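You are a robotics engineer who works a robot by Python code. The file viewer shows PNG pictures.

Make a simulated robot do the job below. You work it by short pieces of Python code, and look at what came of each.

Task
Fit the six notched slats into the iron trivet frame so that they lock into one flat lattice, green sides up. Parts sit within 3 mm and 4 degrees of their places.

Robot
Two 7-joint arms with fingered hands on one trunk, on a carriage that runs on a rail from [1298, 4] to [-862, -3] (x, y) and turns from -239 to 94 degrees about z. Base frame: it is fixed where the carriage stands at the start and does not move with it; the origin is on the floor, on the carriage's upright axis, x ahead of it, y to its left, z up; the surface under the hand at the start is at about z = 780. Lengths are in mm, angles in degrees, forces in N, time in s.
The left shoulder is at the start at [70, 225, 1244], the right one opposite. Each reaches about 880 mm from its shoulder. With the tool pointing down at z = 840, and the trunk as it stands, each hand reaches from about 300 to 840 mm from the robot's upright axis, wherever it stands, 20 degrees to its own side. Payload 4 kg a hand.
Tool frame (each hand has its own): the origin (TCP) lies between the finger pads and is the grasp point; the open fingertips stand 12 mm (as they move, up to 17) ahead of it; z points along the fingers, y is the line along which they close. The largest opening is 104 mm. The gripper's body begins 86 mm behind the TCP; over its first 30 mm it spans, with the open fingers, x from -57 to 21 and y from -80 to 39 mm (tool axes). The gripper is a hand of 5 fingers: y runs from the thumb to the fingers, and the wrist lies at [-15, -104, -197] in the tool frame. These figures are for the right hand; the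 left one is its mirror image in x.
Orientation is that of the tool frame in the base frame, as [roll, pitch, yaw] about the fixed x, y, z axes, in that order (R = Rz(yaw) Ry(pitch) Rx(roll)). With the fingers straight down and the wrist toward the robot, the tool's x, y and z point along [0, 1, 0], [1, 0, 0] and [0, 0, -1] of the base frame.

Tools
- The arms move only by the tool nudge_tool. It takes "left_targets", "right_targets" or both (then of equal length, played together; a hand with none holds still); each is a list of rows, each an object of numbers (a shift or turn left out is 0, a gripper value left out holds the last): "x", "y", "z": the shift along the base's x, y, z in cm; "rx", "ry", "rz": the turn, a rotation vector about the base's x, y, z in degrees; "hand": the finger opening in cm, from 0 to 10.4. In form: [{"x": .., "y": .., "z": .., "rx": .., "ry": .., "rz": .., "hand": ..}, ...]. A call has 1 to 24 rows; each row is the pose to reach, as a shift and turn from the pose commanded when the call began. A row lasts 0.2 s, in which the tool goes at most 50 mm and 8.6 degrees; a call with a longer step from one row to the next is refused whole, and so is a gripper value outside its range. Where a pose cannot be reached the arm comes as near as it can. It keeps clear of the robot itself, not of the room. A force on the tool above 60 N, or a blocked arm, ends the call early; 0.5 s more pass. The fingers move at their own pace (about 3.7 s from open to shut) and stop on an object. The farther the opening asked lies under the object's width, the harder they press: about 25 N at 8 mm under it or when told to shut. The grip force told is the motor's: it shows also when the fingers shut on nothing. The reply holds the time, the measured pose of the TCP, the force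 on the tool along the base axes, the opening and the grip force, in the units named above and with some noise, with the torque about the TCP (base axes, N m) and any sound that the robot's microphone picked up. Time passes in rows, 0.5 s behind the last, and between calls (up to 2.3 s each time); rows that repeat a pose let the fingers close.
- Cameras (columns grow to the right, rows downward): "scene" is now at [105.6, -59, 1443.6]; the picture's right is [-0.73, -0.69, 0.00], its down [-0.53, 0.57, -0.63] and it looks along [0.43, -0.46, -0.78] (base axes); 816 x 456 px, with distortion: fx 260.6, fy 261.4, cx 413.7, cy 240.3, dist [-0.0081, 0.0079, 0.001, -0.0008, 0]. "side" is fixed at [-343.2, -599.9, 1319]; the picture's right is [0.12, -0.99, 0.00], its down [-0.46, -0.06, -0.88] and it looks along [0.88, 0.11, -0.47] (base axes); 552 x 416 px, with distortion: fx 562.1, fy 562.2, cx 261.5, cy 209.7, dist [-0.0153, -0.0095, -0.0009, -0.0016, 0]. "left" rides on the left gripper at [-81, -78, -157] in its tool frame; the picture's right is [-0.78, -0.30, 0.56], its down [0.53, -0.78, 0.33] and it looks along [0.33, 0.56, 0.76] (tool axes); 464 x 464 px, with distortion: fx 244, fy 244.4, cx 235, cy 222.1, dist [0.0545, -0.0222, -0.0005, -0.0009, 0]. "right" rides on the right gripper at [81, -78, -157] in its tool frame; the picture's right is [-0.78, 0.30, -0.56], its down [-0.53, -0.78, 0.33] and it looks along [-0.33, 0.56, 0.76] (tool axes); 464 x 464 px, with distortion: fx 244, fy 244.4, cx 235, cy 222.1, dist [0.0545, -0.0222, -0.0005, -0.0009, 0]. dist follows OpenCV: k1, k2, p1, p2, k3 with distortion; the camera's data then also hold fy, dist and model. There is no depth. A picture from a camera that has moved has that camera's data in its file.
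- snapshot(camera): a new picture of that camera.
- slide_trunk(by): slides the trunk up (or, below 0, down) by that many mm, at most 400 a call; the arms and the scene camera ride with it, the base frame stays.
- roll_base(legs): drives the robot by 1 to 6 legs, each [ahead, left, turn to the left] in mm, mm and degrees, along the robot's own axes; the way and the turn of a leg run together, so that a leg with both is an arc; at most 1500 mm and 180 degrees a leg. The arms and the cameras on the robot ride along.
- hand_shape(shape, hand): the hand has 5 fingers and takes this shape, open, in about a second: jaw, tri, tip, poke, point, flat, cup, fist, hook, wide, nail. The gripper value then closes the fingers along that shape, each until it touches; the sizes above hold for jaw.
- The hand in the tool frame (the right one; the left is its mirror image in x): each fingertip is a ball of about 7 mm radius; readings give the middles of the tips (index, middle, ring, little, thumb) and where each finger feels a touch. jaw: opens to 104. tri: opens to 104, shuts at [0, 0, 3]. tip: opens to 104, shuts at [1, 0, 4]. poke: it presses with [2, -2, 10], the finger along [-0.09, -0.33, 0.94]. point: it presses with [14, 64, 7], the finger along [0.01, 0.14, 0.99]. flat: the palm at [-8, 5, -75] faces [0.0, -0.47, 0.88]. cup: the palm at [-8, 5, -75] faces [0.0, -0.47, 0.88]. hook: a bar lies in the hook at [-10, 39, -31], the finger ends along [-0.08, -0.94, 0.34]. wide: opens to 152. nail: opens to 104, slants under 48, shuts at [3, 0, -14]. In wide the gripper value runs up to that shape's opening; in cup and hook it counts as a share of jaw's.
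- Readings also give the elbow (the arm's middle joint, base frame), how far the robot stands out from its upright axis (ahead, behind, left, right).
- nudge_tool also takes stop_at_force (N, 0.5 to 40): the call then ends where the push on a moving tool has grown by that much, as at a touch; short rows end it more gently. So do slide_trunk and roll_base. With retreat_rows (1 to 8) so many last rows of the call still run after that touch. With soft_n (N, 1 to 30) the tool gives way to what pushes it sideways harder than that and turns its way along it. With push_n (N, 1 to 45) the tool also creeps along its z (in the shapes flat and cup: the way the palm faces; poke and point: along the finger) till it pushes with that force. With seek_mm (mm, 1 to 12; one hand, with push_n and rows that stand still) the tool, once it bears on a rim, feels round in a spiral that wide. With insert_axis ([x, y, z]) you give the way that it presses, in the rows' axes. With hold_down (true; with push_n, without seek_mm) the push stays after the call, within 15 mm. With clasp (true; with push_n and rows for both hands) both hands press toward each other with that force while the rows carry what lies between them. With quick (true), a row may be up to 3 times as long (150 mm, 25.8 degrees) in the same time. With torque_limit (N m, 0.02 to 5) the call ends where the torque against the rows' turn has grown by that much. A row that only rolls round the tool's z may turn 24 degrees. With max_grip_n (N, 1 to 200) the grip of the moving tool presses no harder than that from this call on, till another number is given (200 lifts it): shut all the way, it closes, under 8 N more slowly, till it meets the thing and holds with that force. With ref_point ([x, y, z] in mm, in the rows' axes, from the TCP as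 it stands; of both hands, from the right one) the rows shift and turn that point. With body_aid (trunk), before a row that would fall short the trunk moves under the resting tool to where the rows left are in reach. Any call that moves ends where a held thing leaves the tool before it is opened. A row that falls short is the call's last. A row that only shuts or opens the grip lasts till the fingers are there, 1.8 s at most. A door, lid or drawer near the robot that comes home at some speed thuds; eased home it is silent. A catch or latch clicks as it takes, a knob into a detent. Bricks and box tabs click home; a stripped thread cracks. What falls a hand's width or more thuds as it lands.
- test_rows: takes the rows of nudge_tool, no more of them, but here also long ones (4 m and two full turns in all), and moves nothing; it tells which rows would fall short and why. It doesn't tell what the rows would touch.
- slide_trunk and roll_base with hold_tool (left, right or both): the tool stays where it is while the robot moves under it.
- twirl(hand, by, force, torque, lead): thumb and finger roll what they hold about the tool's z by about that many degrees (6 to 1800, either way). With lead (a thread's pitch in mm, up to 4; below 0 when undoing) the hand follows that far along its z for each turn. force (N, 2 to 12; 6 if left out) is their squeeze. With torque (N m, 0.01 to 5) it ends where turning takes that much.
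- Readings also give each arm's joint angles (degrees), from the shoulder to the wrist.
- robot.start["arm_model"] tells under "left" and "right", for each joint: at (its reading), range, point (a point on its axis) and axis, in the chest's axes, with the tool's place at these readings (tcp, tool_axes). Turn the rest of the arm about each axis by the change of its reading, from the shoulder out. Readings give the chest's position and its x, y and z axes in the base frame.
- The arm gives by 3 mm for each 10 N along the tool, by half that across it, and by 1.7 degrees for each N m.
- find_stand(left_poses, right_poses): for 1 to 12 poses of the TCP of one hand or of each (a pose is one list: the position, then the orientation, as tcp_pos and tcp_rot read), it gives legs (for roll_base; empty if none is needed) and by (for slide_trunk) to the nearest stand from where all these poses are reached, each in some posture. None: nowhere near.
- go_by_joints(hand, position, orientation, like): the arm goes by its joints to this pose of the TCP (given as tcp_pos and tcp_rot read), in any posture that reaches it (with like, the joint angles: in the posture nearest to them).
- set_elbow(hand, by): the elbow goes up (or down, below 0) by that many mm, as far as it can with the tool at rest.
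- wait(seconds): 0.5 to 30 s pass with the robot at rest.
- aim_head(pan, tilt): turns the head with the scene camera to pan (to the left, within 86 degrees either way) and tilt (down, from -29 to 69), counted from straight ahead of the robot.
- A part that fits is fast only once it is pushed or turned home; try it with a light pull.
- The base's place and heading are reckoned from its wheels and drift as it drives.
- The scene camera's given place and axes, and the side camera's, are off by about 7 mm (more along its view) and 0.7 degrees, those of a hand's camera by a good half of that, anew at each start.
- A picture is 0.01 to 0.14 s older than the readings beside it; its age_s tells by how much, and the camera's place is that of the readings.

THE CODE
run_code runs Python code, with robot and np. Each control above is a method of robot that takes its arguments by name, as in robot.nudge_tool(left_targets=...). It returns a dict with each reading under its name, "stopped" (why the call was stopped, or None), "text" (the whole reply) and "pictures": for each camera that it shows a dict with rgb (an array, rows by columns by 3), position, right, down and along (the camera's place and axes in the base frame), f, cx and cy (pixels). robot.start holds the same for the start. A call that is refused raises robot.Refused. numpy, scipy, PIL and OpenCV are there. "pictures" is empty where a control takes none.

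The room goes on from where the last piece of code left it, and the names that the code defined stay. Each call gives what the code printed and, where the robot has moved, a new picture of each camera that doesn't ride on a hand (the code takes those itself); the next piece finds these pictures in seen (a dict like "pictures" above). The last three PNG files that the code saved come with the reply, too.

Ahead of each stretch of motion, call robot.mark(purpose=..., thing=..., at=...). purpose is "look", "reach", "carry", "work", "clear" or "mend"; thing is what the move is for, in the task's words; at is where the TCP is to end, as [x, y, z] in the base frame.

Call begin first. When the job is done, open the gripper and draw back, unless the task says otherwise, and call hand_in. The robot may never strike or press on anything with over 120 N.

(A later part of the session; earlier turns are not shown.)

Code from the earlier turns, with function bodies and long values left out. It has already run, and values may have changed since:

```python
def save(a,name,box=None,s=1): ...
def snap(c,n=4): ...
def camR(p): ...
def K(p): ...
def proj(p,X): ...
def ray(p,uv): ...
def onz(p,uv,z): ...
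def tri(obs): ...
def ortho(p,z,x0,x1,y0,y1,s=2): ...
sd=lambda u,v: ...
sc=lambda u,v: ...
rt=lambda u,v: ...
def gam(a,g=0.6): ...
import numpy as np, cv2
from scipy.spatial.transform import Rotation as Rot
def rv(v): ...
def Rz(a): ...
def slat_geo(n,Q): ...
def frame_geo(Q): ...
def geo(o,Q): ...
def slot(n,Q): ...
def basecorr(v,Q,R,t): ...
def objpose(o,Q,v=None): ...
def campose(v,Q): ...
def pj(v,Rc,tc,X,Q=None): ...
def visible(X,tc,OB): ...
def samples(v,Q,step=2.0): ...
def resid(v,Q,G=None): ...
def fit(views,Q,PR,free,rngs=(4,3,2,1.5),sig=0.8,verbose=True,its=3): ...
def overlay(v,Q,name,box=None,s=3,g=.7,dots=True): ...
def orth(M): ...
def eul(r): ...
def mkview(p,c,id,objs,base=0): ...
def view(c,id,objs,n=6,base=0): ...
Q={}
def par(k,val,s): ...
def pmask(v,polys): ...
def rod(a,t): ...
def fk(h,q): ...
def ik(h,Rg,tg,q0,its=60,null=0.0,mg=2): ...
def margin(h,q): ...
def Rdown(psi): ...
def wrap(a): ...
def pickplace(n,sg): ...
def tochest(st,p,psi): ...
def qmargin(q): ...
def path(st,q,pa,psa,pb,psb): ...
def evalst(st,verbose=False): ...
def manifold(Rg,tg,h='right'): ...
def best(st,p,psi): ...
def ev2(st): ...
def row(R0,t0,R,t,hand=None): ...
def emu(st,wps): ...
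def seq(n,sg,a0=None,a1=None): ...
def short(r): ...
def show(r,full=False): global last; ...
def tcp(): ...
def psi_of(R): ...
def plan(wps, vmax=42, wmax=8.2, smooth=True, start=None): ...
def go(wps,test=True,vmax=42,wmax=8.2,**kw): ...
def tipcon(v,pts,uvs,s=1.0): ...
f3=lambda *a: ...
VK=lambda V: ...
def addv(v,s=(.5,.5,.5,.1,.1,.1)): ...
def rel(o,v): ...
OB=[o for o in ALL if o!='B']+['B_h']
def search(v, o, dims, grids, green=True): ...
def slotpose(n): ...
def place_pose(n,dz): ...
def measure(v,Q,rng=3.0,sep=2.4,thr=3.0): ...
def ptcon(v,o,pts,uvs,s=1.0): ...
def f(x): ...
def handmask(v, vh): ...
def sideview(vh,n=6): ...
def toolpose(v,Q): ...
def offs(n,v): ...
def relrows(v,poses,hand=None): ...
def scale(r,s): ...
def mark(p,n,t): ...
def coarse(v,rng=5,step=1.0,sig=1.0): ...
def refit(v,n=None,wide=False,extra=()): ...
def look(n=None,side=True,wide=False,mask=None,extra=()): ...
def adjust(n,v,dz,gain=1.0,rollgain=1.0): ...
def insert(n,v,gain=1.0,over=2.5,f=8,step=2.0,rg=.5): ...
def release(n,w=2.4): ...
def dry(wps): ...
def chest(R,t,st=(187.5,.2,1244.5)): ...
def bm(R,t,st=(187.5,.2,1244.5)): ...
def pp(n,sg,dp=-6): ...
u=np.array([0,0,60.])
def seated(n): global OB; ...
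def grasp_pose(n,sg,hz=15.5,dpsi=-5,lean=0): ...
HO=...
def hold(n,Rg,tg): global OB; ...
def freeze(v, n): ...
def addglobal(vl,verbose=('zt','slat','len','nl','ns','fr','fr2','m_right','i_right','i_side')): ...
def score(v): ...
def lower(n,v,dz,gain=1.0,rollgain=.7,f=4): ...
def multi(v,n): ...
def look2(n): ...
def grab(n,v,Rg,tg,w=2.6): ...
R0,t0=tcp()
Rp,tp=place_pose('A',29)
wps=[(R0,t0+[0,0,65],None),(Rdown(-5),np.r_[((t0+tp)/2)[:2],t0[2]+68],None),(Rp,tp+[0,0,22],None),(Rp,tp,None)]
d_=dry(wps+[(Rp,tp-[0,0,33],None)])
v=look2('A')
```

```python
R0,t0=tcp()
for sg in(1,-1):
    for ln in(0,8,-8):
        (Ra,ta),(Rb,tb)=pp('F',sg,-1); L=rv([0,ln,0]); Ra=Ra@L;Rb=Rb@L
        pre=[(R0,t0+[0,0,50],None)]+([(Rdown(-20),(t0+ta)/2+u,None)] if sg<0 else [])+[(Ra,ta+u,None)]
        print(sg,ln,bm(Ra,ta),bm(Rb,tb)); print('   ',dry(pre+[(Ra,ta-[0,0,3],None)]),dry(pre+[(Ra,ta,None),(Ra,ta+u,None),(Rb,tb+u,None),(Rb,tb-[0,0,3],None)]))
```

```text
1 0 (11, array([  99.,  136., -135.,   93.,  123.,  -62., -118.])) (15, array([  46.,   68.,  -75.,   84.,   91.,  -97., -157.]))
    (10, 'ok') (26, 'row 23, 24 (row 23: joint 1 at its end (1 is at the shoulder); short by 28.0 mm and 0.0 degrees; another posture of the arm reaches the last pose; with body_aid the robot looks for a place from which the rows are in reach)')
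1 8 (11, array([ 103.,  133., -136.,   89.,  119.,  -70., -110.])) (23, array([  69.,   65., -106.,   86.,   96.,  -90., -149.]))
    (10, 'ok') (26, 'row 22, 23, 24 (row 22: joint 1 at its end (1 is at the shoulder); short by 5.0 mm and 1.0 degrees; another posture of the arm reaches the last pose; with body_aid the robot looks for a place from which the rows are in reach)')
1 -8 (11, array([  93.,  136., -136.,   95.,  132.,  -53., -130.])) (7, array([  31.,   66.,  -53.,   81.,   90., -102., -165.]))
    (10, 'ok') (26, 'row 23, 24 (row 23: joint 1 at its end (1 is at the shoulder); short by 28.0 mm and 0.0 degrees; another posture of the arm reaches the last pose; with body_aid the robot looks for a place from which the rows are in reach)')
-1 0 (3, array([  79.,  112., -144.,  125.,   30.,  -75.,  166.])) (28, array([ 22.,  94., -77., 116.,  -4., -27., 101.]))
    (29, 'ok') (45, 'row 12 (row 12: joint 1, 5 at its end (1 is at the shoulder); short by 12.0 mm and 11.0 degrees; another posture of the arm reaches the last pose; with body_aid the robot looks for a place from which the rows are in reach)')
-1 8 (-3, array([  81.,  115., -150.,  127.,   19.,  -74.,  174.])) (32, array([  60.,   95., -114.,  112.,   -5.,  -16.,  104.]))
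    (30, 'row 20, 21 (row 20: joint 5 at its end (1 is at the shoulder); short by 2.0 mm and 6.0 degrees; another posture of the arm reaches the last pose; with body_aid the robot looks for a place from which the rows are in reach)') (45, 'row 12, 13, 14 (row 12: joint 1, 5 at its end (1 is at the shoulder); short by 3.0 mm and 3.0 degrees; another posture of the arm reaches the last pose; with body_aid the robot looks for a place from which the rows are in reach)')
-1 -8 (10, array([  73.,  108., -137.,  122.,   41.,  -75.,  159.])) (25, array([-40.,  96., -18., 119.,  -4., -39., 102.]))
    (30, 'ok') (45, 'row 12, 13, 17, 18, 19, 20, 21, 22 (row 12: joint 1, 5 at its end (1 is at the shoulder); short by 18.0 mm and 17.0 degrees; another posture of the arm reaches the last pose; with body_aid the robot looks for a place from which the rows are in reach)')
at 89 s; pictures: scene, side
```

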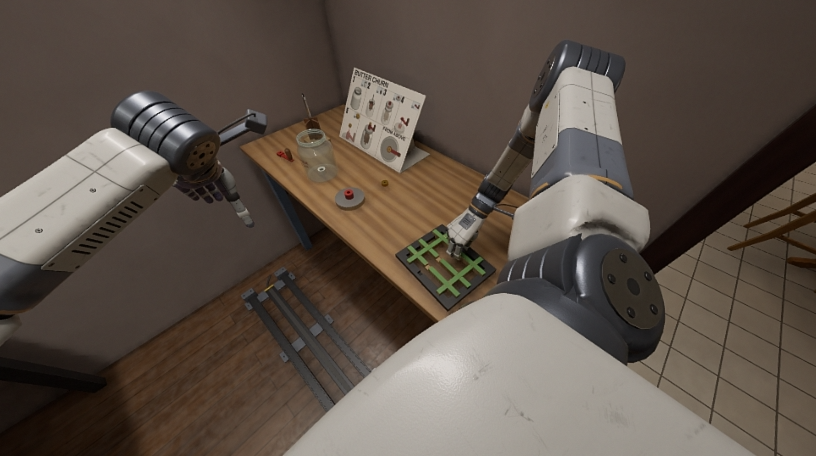

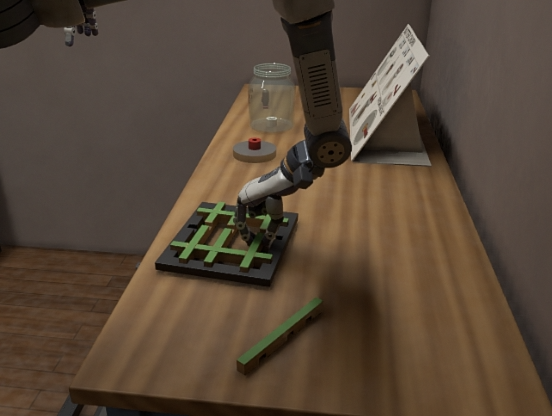

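```python
Rg,tg=grasp_pose('F',1,16,-1,5)
wps=[(R0,t0+[0,0,20],None),(R0,t0+[0,0,50],3.2),(Rg,tg+[0,0,62],3.2),(Rg,tg+[0,0,20],3.2)]
d_=dry(wps+[(Rg,tg-[0,0,3],None)]); print(d_)
if d_[1]=='ok':
    vA=v; release('A',1.9); mark('reach','F',tg)
    r=go(wps); print(r['right_elbow'])
    w=dict(vA); w['objs']=list(OB); addglobal([w],verbose=('nl','ns'))
    v=look(None,mask=HO); overlay(v,Q,'a.png',None,2.5,g=.55); overlay(v['side'],Q,'b.png',(145,170,360,400),5)
```

```text
(10, 'ok')
stopped: None time_s=91.0 tcp_pos=[508.2, -488.5, 805.4] tcp_rot=[178.3, 0.4, 172.9] contact_force=[0.1, 0.8, -0.4] torque=[-0.04, 0.01, 0.0] grip_width=19.3 grip_force=0.0 joint angles=[-63.2, 117.9, -13.3, 85.4, 16.5, 49.4, 23.5]
    {'right_mean force': [-0.07, 0.42, 0.12], 'right_fingertips': [[9.5, 15.0, 3.7], [-8.7, 14.8, 3.6], [-25.1, -5.8, -62.5], [-36.2, -5.6, -68.4], [-0.5, -16.2, 2.1]], 'right_touch': [None, None, None, None, [3.9, -23.3, 5.8]], "right joints allow a turn about the tool's z of": [60.0, -10.0]}
stopped: None time_s=93.5 tcp_pos=[261.4, -541.0, 813.5] tcp_rot=[179.7, -5.1, 145.9] contact_force=[-0.9, -0.3, 0.4] torque=[0.0, -0.03, 0.01] grip_width=32.4 grip_force=0.0 joint angles=[-26.6, 106.1, -76.9, 92.8, 37.5, 55.4, 1.8]
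    {'right_fingertips': [[9.1, 22.1, 3.8], [-8.9, 23.7, 3.8], [-24.2, -6.5, -55.3], [-35.9, -7.7, -61.8], [-0.4, -23.8, 3.5]], "right joints allow a turn about the tool's z of": [130.0, -200.0]}
   pose err [ 0.25  0.27 -2.39] [ 0.25 -0.02 -0.38]
[298.5, -556.8, 1306.5]
s0:n1447/0.14 c0:n309/0.08 r0:n950/0.13 r1:n1043/0.14 r2:n760/0.16 r3:n692/0.22 r12:n1750/0.22 r13:n442/0.15 r15:n1842/0.21 r15s:n1145/0.15 r17:n1905/0.22 r18:n884/0.17 r20:n2155/0.22 r20s:n1035/0.16 r28:n2400/0.24 r34:n2365/0.24 r39:n1784/0.29
nl [-66.14  15.93  66.01] +- [0.13 0.06 0.13]
ns [-52.93   9.16  52.85] +- [0.12 0.07 0.11]
B_in [-0.03 -0.11 -0.09  0.13  0.02 -0.02] +- [0.05 0.08 0.09 0.14 0.04 0.03]
E_in [-0.14 -0.02 -0.16  0.06  0.02  0.1 ] +- [0.08 0.08 0.12 0.21 0.07 0.04]
C_in [ 0.08  0.03 -0.03 -0.28 -0.12 -0.02] +- [0.05 0.08 0.1  0.19 0.06 0.03]
D_in [ 0.15  0.25  0.   -0.08  0.01  0.01] +- [0.1  0.12 0.16 0.26 0.08 0.07]
A_in [ 0.24 -0.07 -0.12  0.01 -0.06  0.11] +- [0.12 0.13 0.16 0.29 0.08 0.06]
r40:n655/0.23 r40s:n667/0.15
v_r40 [-0.1   0.23  0.2  -0.   -0.    0.03] +- [0.17 0.13 0.35 0.08 0.06 0.04]
at 94 s; pictures: scene, side, a.png, b.png
```

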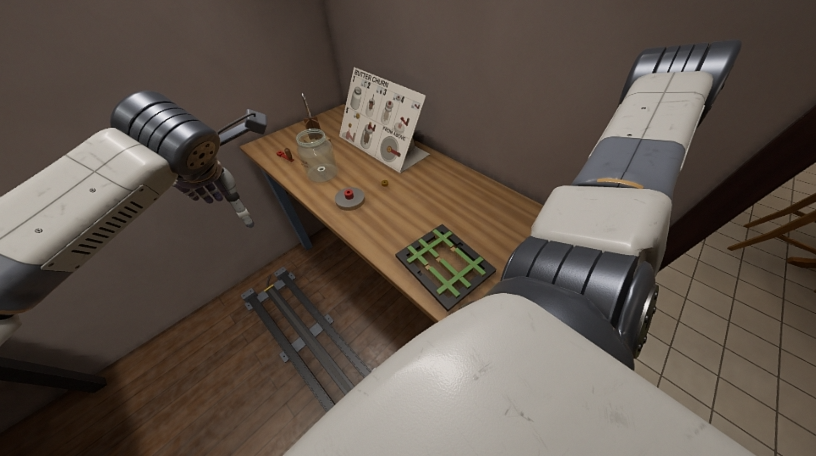

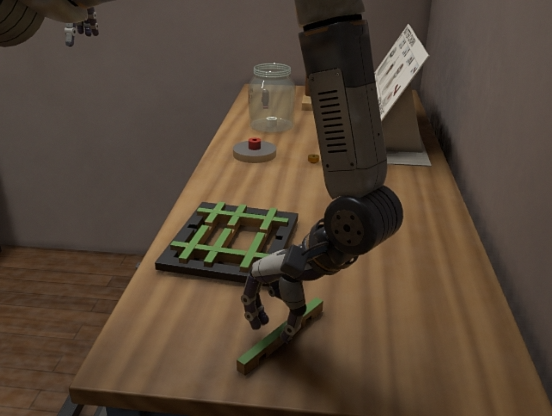

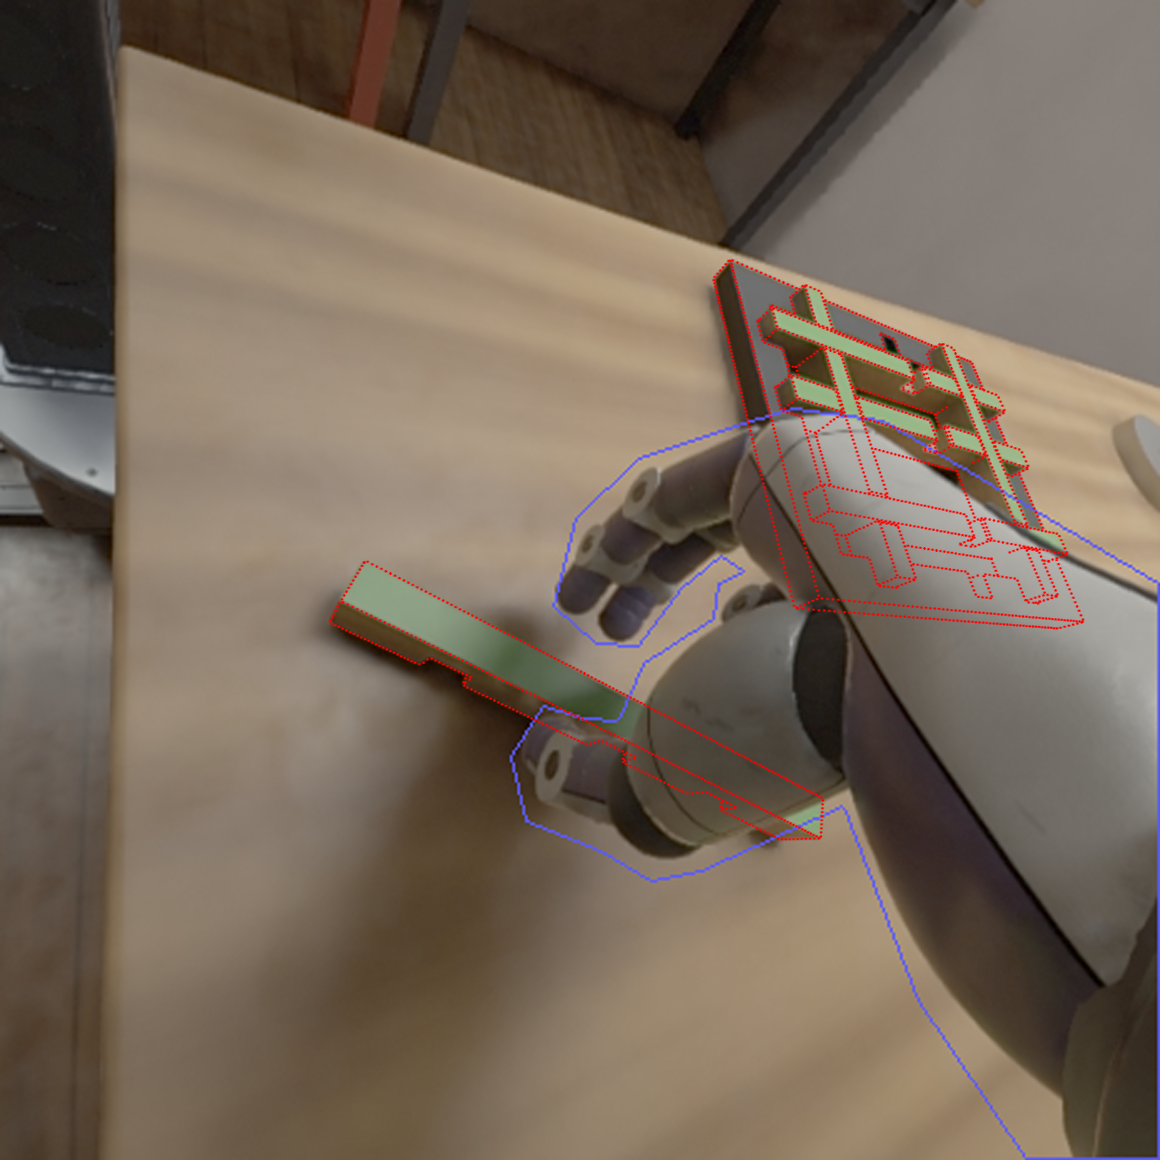

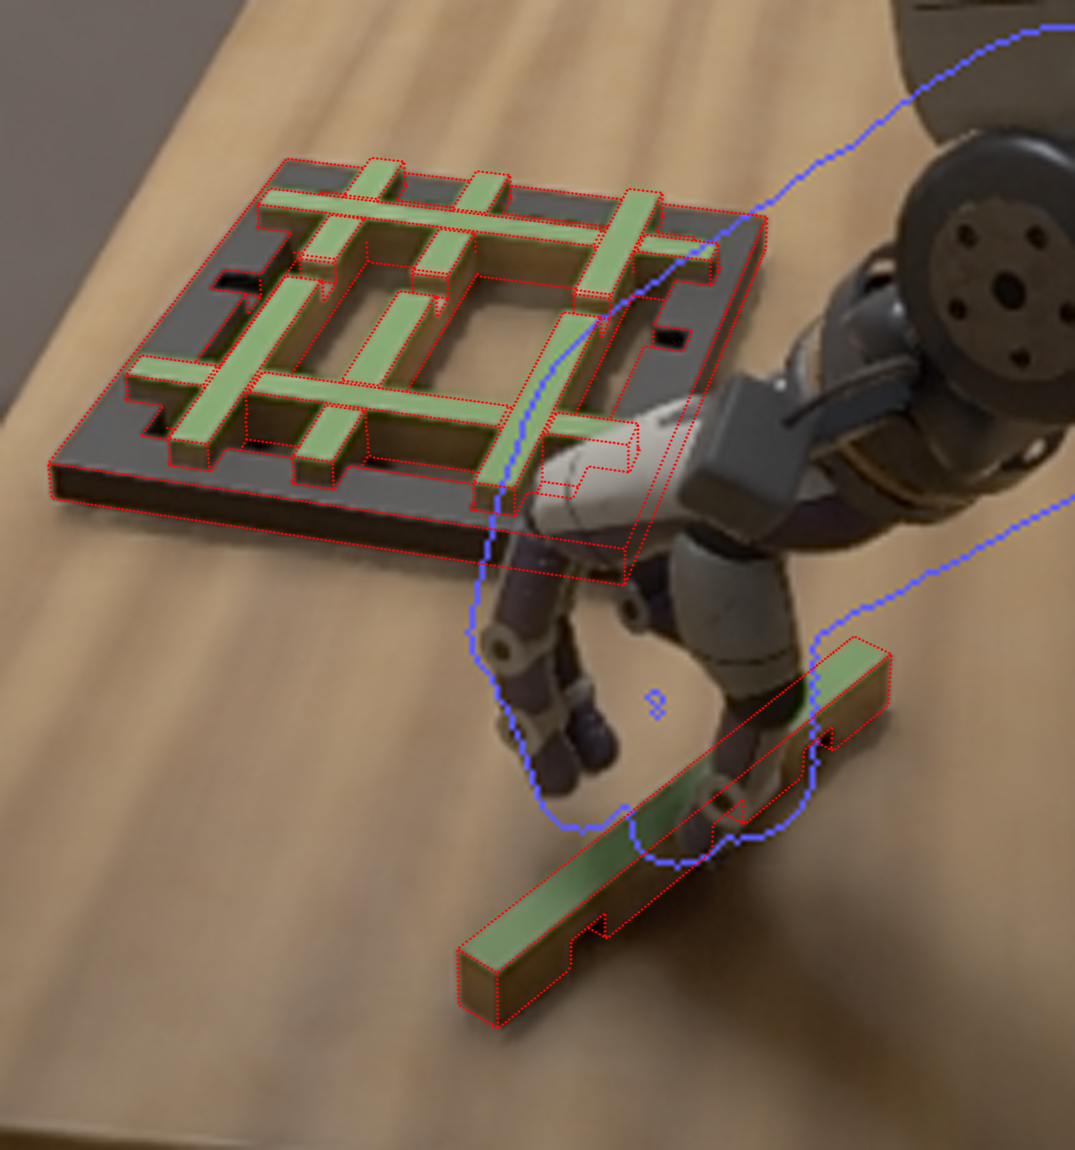

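```python
def predicted_place(n,Rg,tg,dz=0):
    Ro,to=objpose(n,Q); Rs,ts=slotpose(n); return Rs@Ro.T@Rg, ts+Rs@Ro.T@(tg-to)+[0,0,dz]
for ln in(0,5,10,13):
    Rg,tg=grasp_pose('F',1,16,-1,ln); Rb,tb=predicted_place('F',Rg,tg)
    print(ln,dry([(Rg,tg,None),(Rg,tg+[0,0,62],None),(Rb,tb+[0,0,52],None),(Rb,tb-[0,0,3],None)]))
Rg,tg=grasp_pose('F',1,16,-1,8); Rb,tb=predicted_place('F',Rg,tg)
M=manifold(*chest(Rb,tb)); M=M[np.argsort(M[:,0])]
for q in M[::2]: print(q.round(),round(margin('right',q)),fk('right',q)[2][3].round())
```

```text
0 (19, 'ok')
5 (18, 'ok')
10 (19, 'ok')
13 (19, 'ok')
[  11.   36.   -2.   87.   34. -135. -170.] -20 [ 140. -423. -268.]
[  11.   28.    7.   87.   17. -138. -181.] -23 [ 146. -385. -291.]
[  12.   24.   11.   87.    8. -139. -188.] -24 [ 151. -366. -299.]
[  13.   20.   15.   87.   -1. -140. -194.] -25 [ 158. -346. -306.]
[  14.   49.  -19.   87.   56. -125. -157.] -10 [ 143. -477. -217.]
[  20.   57.  -34.   87.   68. -116. -152.] -1 [ 154. -503. -178.]
[  30.   62.  -51.   87.   77. -109. -149.] 6 [ 168. -519. -142.]
[  43.   65.  -69.   87.   84. -102. -148.] 13 [ 183. -526. -112.]
[  56.   67.  -87.   87.   90.  -96. -148.] 19 [ 198. -529.  -85.]
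[  69.   66. -106.   87.   96.  -91. -148.] 24 [ 214. -528.  -60.]
[  82.   63. -124.   87.  102.  -84. -149.] 23 [ 234. -522.  -34.]
[  93.   59. -141.   87.  110.  -77. -151.] 6 [ 258. -509.   -6.]
[ 101.   51. -157.   87.  120.  -69. -155.] -10 [ 289. -485.   22.]
[ 104.   42. -171.   87.  133.  -61. -162.] -24 [ 322. -449.   44.]
at 94 s; pictures: scene, side
```

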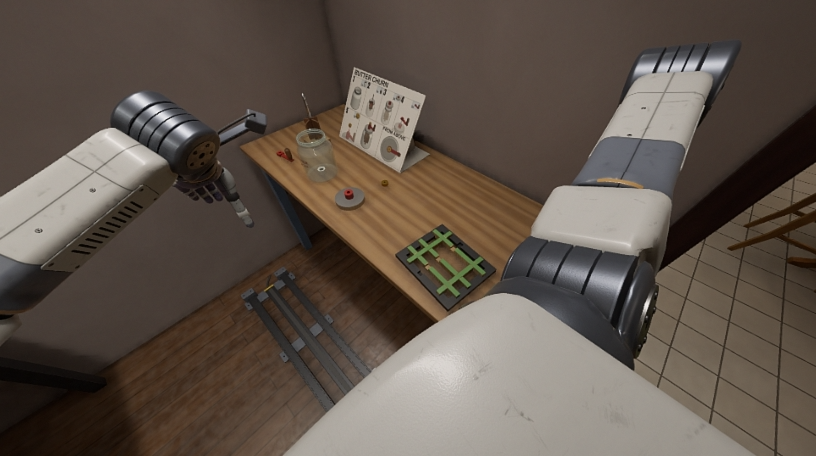

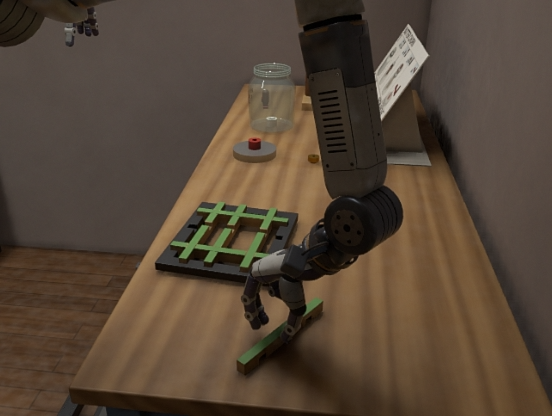

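```python
Rg,tg=grasp_pose('F',1,16,-1,5)
grab('F',v,Rg,tg)
v=look2('F'); overlay(v,Q,'a.png',(30,120,380,400),3,g=.55)
Ro,to=objpose('F_h',Q,v); print(to,Rot.from_matrix(Ro).as_euler('xyz',degrees=True))
Rr,tr=rel('F_h',v); print('tips in slat frame',(np.array(last['right_fingertips'])-tr)@Rr)
```

```text
stopped: None time_s=96.3 tcp_pos=[261.5, -541.7, 796.6] tcp_rot=[-179.8, -5.2, 146.5] contact_force=[0.0, 0.0, -0.4] torque=[-0.04, -0.04, 0.0] grip_width=9.0 grip_force=11.7 joint angles=[-26.8, 103.4, -75.2, 90.9, 35.8, 53.4, 2.8]
    {'right_fingertips': [[9.3, 11.9, 3.5], [-9.0, 11.0, 5.0], [-24.8, -6.5, -62.0], [-36.4, -7.6, -66.5], [0.4, -12.1, 2.7]], 'right_touch': [[9.7, 7.2, 2.8], [-9.2, 5.8, 3.6], None, None, [-0.7, -7.0, 3.7]], "right joints allow a turn about the tool's z of": [120.0, -200.0]}
r41:n786/0.20 r41s:n662/0.15
v_r41 [0.39 0.71 0.68 0.01 0.02 0.04] +- [0.57 0.3  0.58 0.09 0.06 0.06]
F_h [-22.62  -0.54  14.44   1.32  -0.16   2.73] +- [0.16 0.2  0.44 0.39 0.26 0.13]
slat-slot: along,across,up [-146.04  246.58   -9.87] roll,pitch,yaw [  -1.15    1.9  -118.03] ends [-14.12 325.79  -9.88] [-277.97  167.38   -9.85]
   true tool [ 262.56 -541.59  796.71]
[ 279.91 -553.85  780.29] [ -1.85  -0.01 -35.16]
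tips in slat frame [[-31.14  11.2   14.08]
 [-13.03  10.89  10.93]
 [  9.22  -7.76  75.75]
 [ 21.21  -8.62  79.16]
 [-21.54 -12.53  13.43]]
at 96 s; pictures: scene, side, a.png
```

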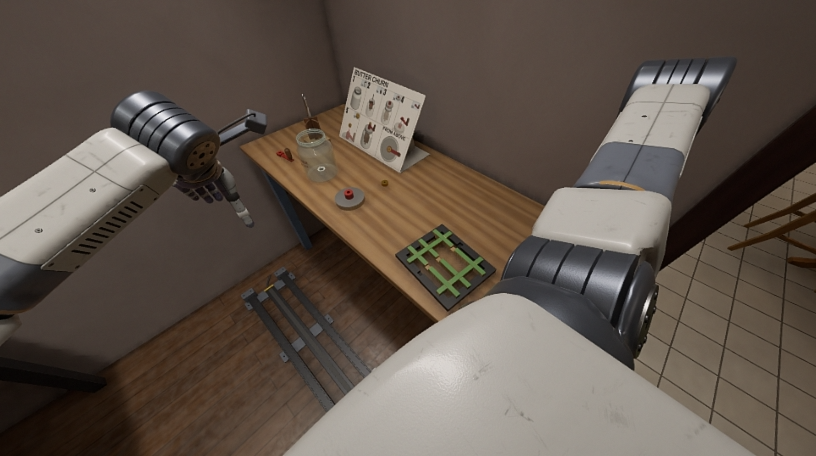

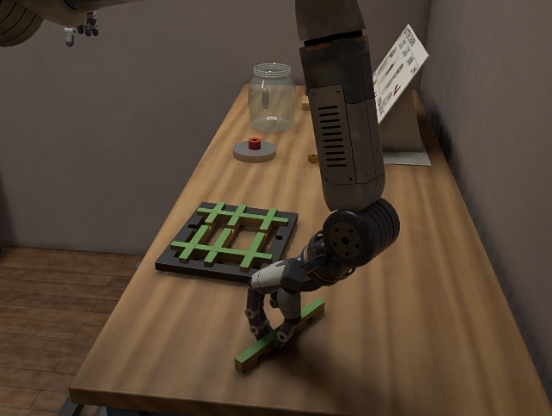

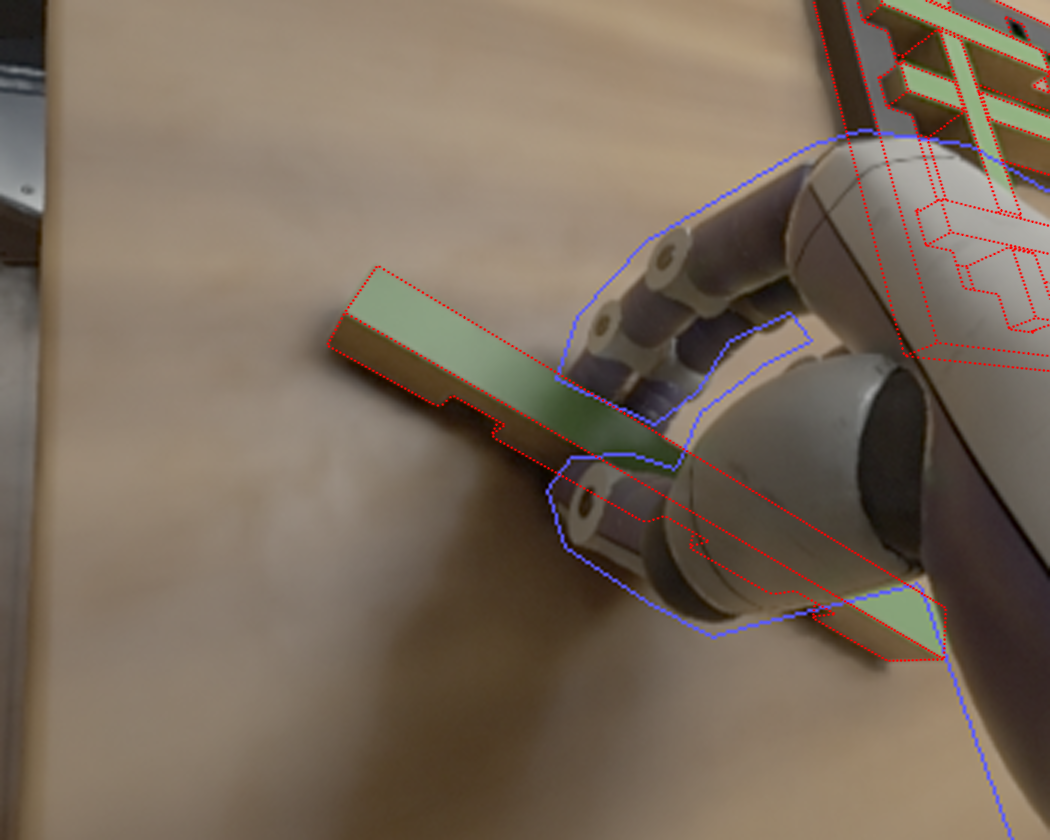

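```python
R0,t0=tcp(); Rp,tp=place_pose('F',29); print(tp,psi_of(Rp)); mark('carry','F',place_pose('F',0)[1])
wps=[(R0,t0+[0,0,62],None),(Rp,tp+[0,0,23],None),(Rp,tp,None)]
d_=dry(wps+[(Rp,tp-[0,0,33],None)]); print(d_)
if d_[1]=='ok':
    r=go(wps)
    v=look2('F'); overlay(v,Q,'a.png',None,3); overlay(v['side'],Q,'b.png',(145,170,330,295),7)
```

```text
[ 540.55 -460.61  835.57] 174.48499209070803
(19, 'ok')
stopped: None time_s=103.0 tcp_pos=[540.7, -462.3, 836.0] tcp_rot=[178.0, -4.9, -95.3] contact_force=[0.5, -0.3, -1.0] torque=[-0.04, 0.0, 0.02] grip_width=10.1 grip_force=11.7 joint angles=[60.4, 68.8, -88.8, 89.0, -86.9, 100.3, 27.9]
    {'right_fingertips': [[9.6, 11.5, 3.0], [-8.2, 11.3, 3.6], [-25.2, -3.8, -66.2], [-36.6, -4.8, -69.6], [0.5, -13.1, 3.2]], 'right_touch': [[8.9, 5.9, 3.1], [-7.5, 6.0, 3.1], None, None, [0.4, -8.4, 3.0]], "right joints allow a turn about the tool's z of": [140.0, -140.0]}
   pose err [1.16 0.24 0.65] [0.33 0.29 0.09]
r42:n2059/0.24 r42s:n660/0.18
v_r42 [-0.84 -0.87 -0.05 -0.02 -0.01 -0.13] +- [0.04 0.05 0.08 0.06 0.05 0.02]
F_h [-21.75  -1.43  13.04   0.52   0.28   2.53] +- [0.13 0.15 0.19 0.39 0.17 0.1 ]
slat-slot: along,across,up [-1.23 -1.27 31.14] roll,pitch,yaw [1.12 0.18 0.1 ] ends [-1.23 -1.43 31.42] [-1.23 -1.11 30.87]
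   true tool [ 540.86 -461.24  836.17]
at 103 s; pictures: scene, side, a.png, b.png
```

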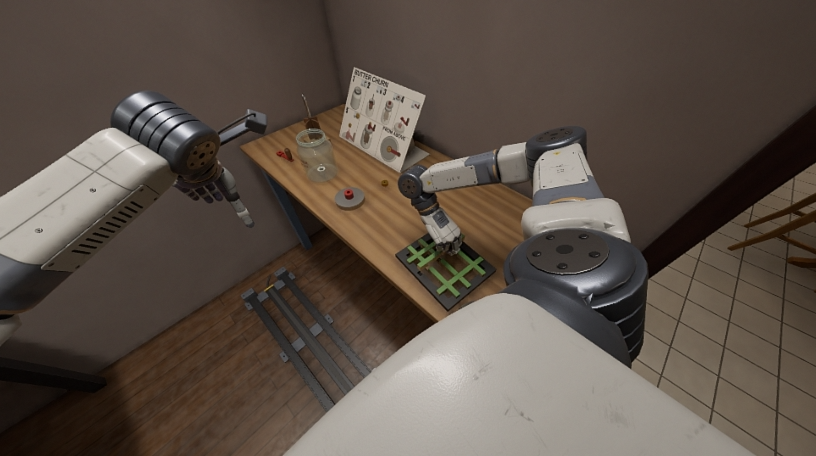

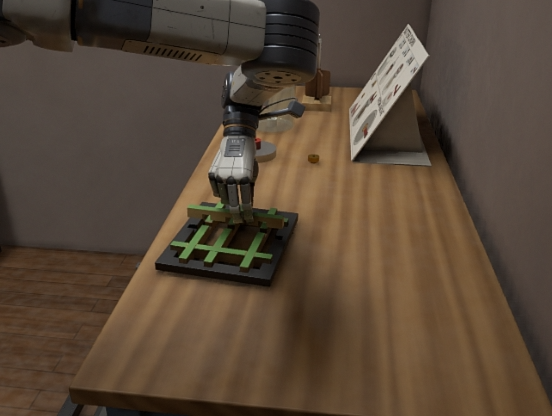

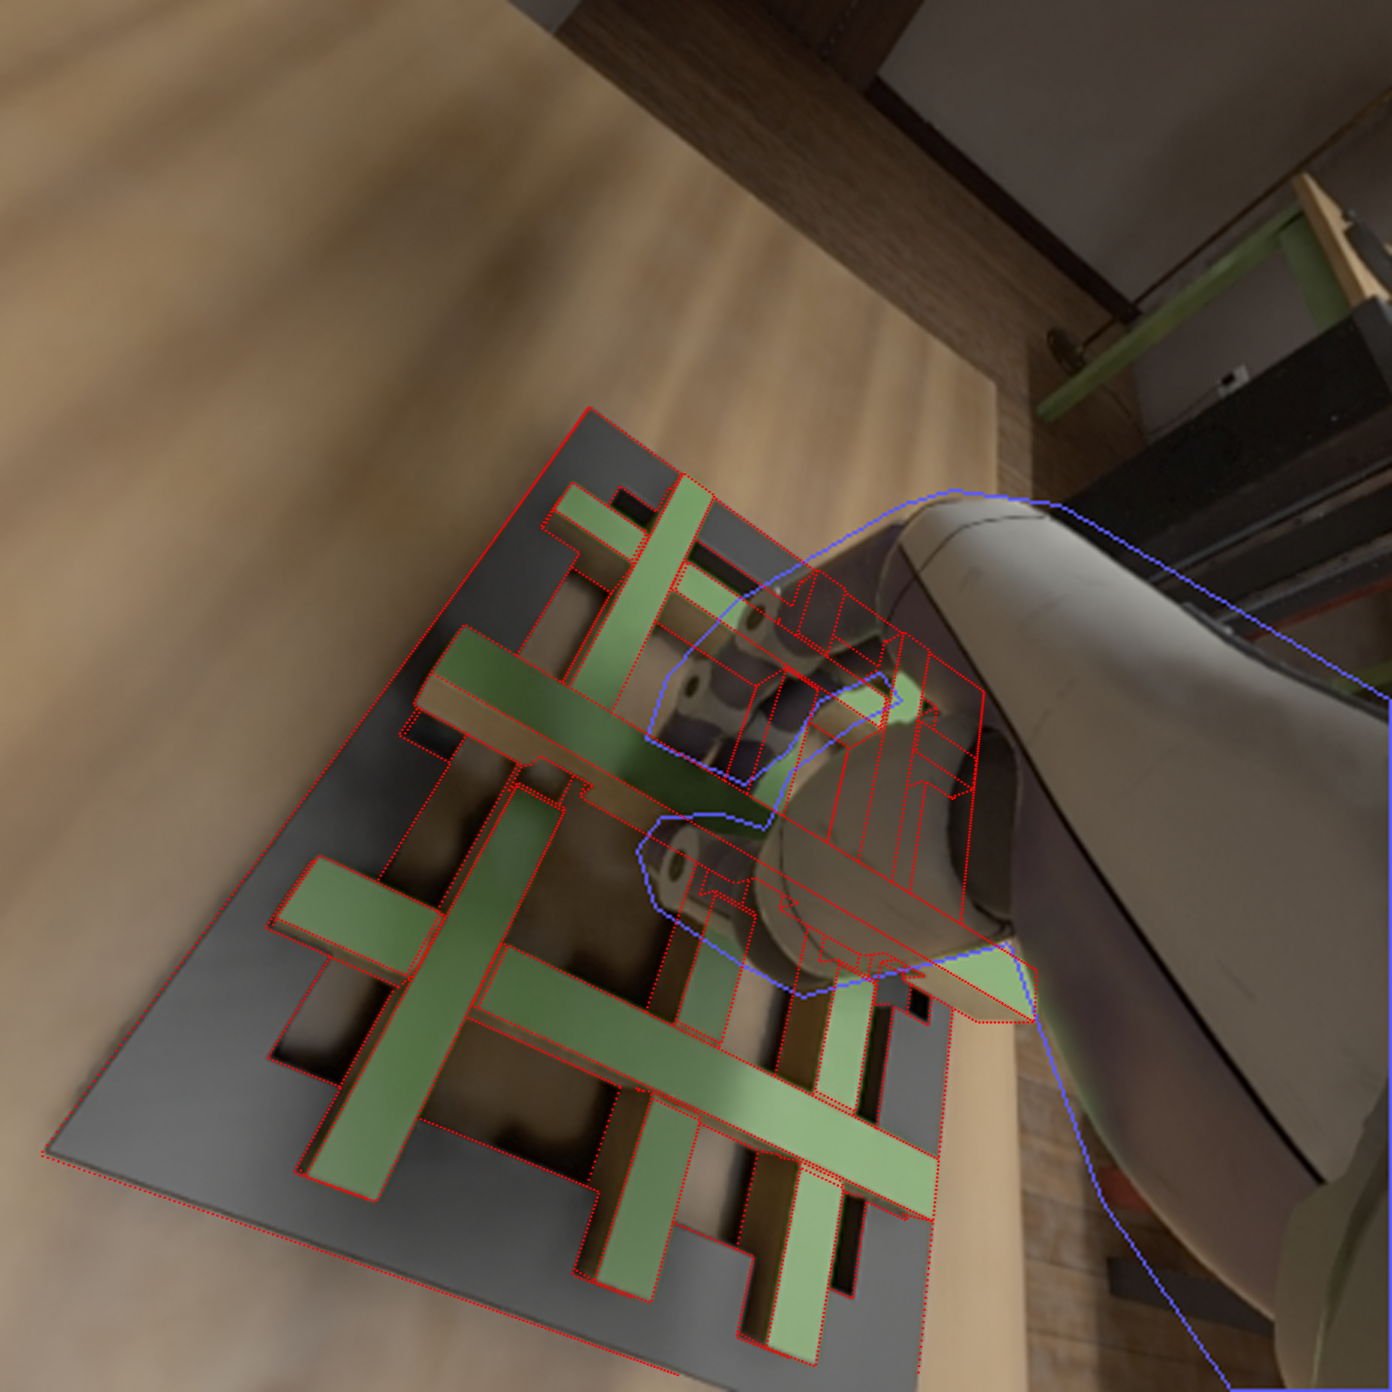

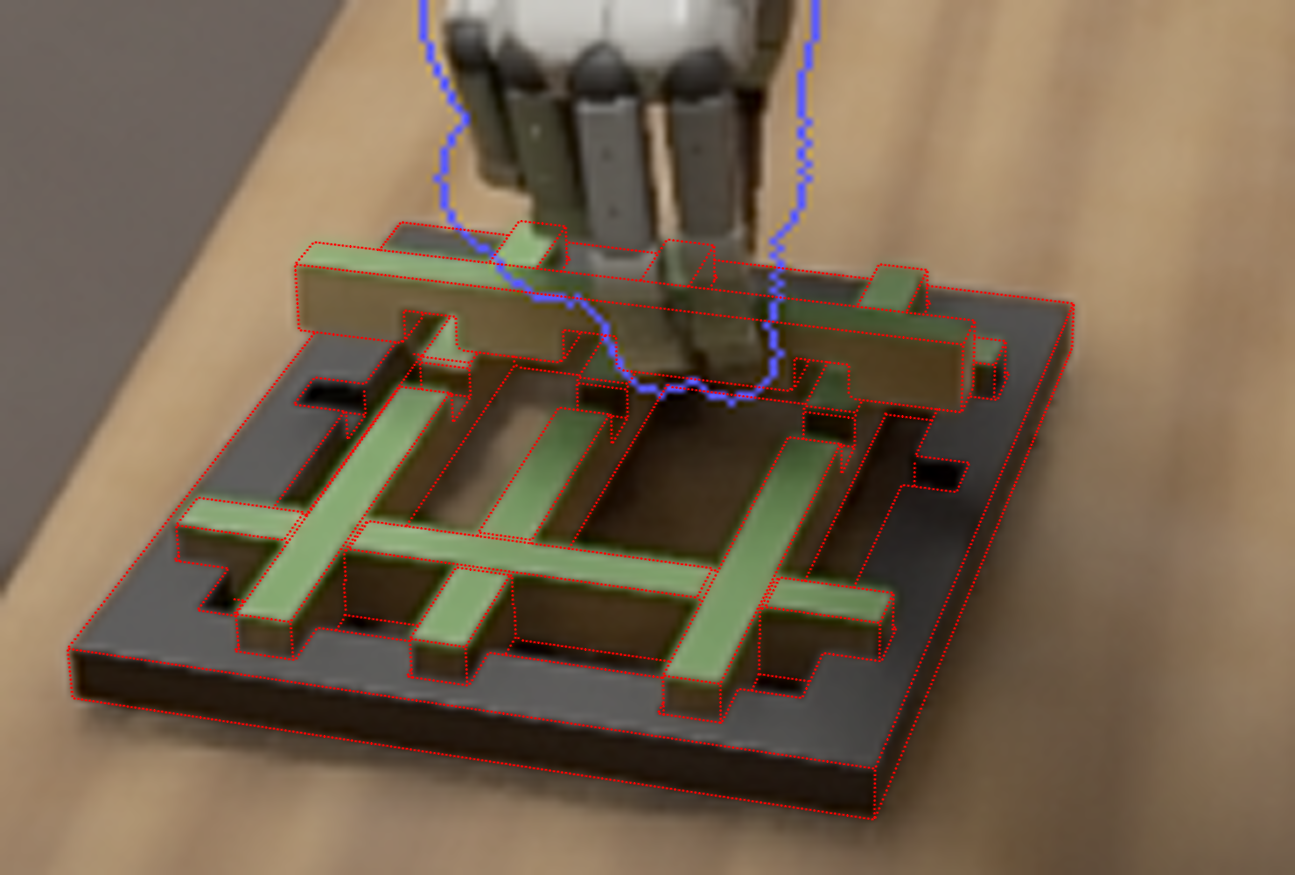

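```python
lower('F',v,11.5,gain=.9,f=5); v=look2('F')
```

```text
slat-slot: along,across,up [-1.23 -1.27 31.14] roll,pitch,yaw [1.12 0.18 0.1 ] ends [-1.23 -1.43 31.42] [-1.23 -1.11 30.87]
slat-slot: along,across,up [-1.23 -1.27 31.14] roll,pitch,yaw [1.12 0.18 0.1 ] ends [-1.23 -1.43 31.42] [-1.23 -1.11 30.87]
  cmd {'x': -0.123, 'y': 0.122, 'z': -0.006, 'rx': 0.062, 'ry': -0.798, 'rz': -0.091}
stopped: None time_s=104.5 tcp_pos=[538.9, -458.4, 817.8] tcp_rot=[178.9, -4.8, -95.4] contact_force=[0.2, 0.4, 0.9] torque=[0.02, -0.02, -0.01] grip_width=10.2 grip_force=12.2 joint angles=[58.6, 67.8, -89.3, 88.1, -87.8, 97.4, 27.9]
    {'right_fingertips': [[9.6, 11.5, 3.0], [-7.4, 10.3, 2.9], [-25.2, -3.8, -66.2], [-36.6, -4.8, -69.6], [0.5, -13.1, 3.2]], 'right_touch': [[8.4, 6.4, 2.6], [-7.9, 7.1, 2.8], None, None, [0.2, -8.0, 3.4]], "right joints allow a turn about the tool's z of": [130.0, -130.0]}
r43:n2133/0.23 r43s:n637/0.17
v_r43 [-0.36 -0.79  1.07  0.02  0.1  -0.02] +- [0.03 0.03 0.07 0.05 0.04 0.02]
F_h [-21.78  -1.47  12.96   0.04  -0.02   2.7 ] +- [0.18 0.14 0.18 0.39 0.17 0.09]
slat-slot: along,across,up [ 2.04  0.34 12.11] roll,pitch,yaw [ 0.93 -0.2  -0.05] ends [ 2.04  0.41 11.8 ] [ 2.04  0.27 12.42]
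   true tool [ 539.47 -457.82  817.02]
at 105 s; pictures: scene, side
```

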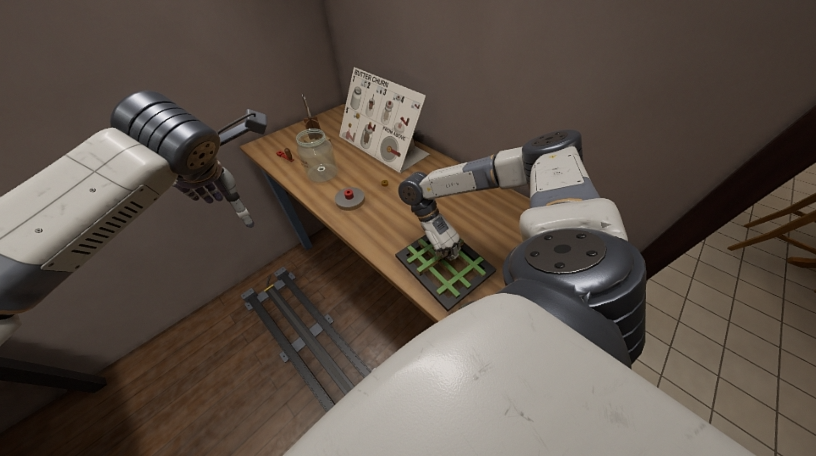

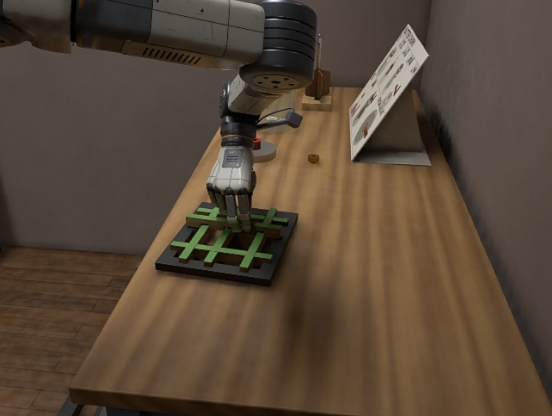

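```python
rw=adjust('F',v,10.3,.95,.5)
r=robot.nudge_tool(right_targets=[scale(rw,.7),rw]); show(r)
v=look2('F')
```

```text
slat-slot: along,across,up [ 2.04  0.34 12.11] roll,pitch,yaw [ 0.93 -0.2  -0.05] ends [ 2.04  0.41 11.8 ] [ 2.04  0.27 12.42]
  cmd {'x': -0.002, 'y': -0.191, 'z': -0.175, 'rx': -0.246, 'ry': -0.437, 'rz': 0.044}
stopped: None time_s=105.2 tcp_pos=[539.3, -459.7, 815.3] tcp_rot=[179.2, -5.2, -95.4] contact_force=[-0.2, -0.1, 0.1] torque=[0.0, -0.01, 0.0] grip_width=10.2 grip_force=11.9 joint angles=[58.5, 67.9, -89.3, 88.0, -88.3, 97.1, 28.0]
    {'right_fingertips': [[9.6, 11.5, 3.0], [-7.9, 11.1, 3.3], [-25.2, -3.8, -66.2], [-36.6, -4.8, -69.6], [0.5, -13.1, 3.2]], 'right_touch': [[9.1, 5.8, 3.1], [-8.1, 5.9, 3.4], None, None, [-0.2, -8.0, 2.8]], "right joints allow a turn about the tool's z of": [130.0, -130.0]}
r44:n2084/0.21 r44s:n634/0.18
v_r44 [-0.57  0.4   0.37 -0.09 -0.01 -0.08] +- [0.03 0.03 0.07 0.05 0.04 0.02]
F_h [-21.82  -1.43  12.97   0.08  -0.09   2.69] +- [0.15 0.17 0.19 0.48 0.17 0.11]
slat-slot: along,across,up [ 0.17 -0.31 10.7 ] roll,pitch,yaw [ 0.45  0.17 -0.02] ends [ 0.17 -0.29 10.97] [ 0.17 -0.33 10.44]
   true tool [ 539.83 -459.68  815.78]
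at 105 s; pictures: scene, side
```

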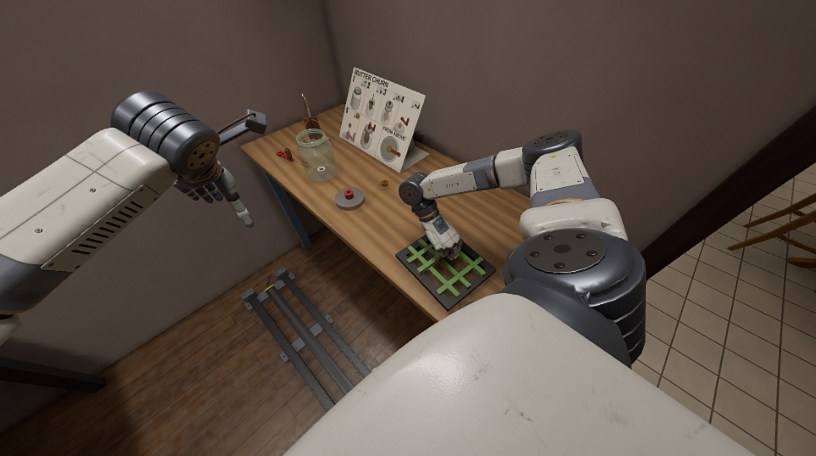

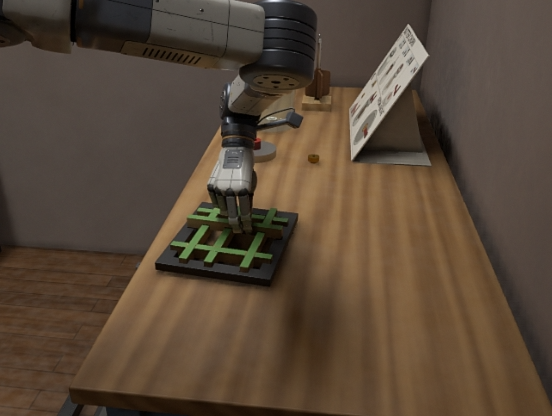

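```python
insert('F',v,gain=.5,rg=0,over=3.5,f=12); v=look2('F'); overlay(v,Q,'a.png',(0,70,390,464),3.5); overlay(v['side'],Q,'b.png',(145,170,330,295),8,dots=False)
```

```text
slat-slot: along,across,up [ 0.17 -0.31 10.7 ] roll,pitch,yaw [ 0.45  0.17 -0.02] ends [ 0.17 -0.29 10.97] [ 0.17 -0.33 10.44]
stopped: None time_s=107.4 tcp_pos=[537.7, -459.9, 803.9] tcp_rot=[179.3, -5.2, -95.5] contact_force=[2.0, -1.6, 7.4] torque=[-0.02, -0.01, 0.0] grip_width=11.1 grip_force=12.3 joint angles=[57.3, 67.0, -89.6, 86.6, -88.8, 95.6, 27.5]
    {'right_fingertips': [[9.6, 11.5, 3.0], [-7.9, 10.4, 2.8], [-25.2, -3.8, -66.2], [-36.6, -4.8, -69.6], [-0.3, -13.6, 2.9]], 'right_touch': [[9.4, 5.7, 2.6], [-8.4, 4.1, 3.6], None, None, [0.2, -9.9, 3.8]], "right joints allow a turn about the tool's z of": [130.0, -120.0]}
r45:n2119/0.23 r45s:n607/0.17
v_r45 [ 0.5   0.73 -0.93 -0.07 -0.05 -0.01] +- [0.02 0.03 0.06 0.05 0.04 0.02]
F_h [-21.59  -1.91  11.45  -0.14  -0.43   2.55] +- [0.16 0.25 0.27 0.61 0.22 0.13]
slat-slot: along,across,up [-0.5   0.5  -0.07] roll,pitch,yaw [ 0.51 -0.05  0.03] ends [-0.5   0.45 -0.14] [-0.5   0.55 -0.  ]
   true tool [ 538.39 -460.08  803.52]
at 107 s; pictures: scene, side, a.png, b.png
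```

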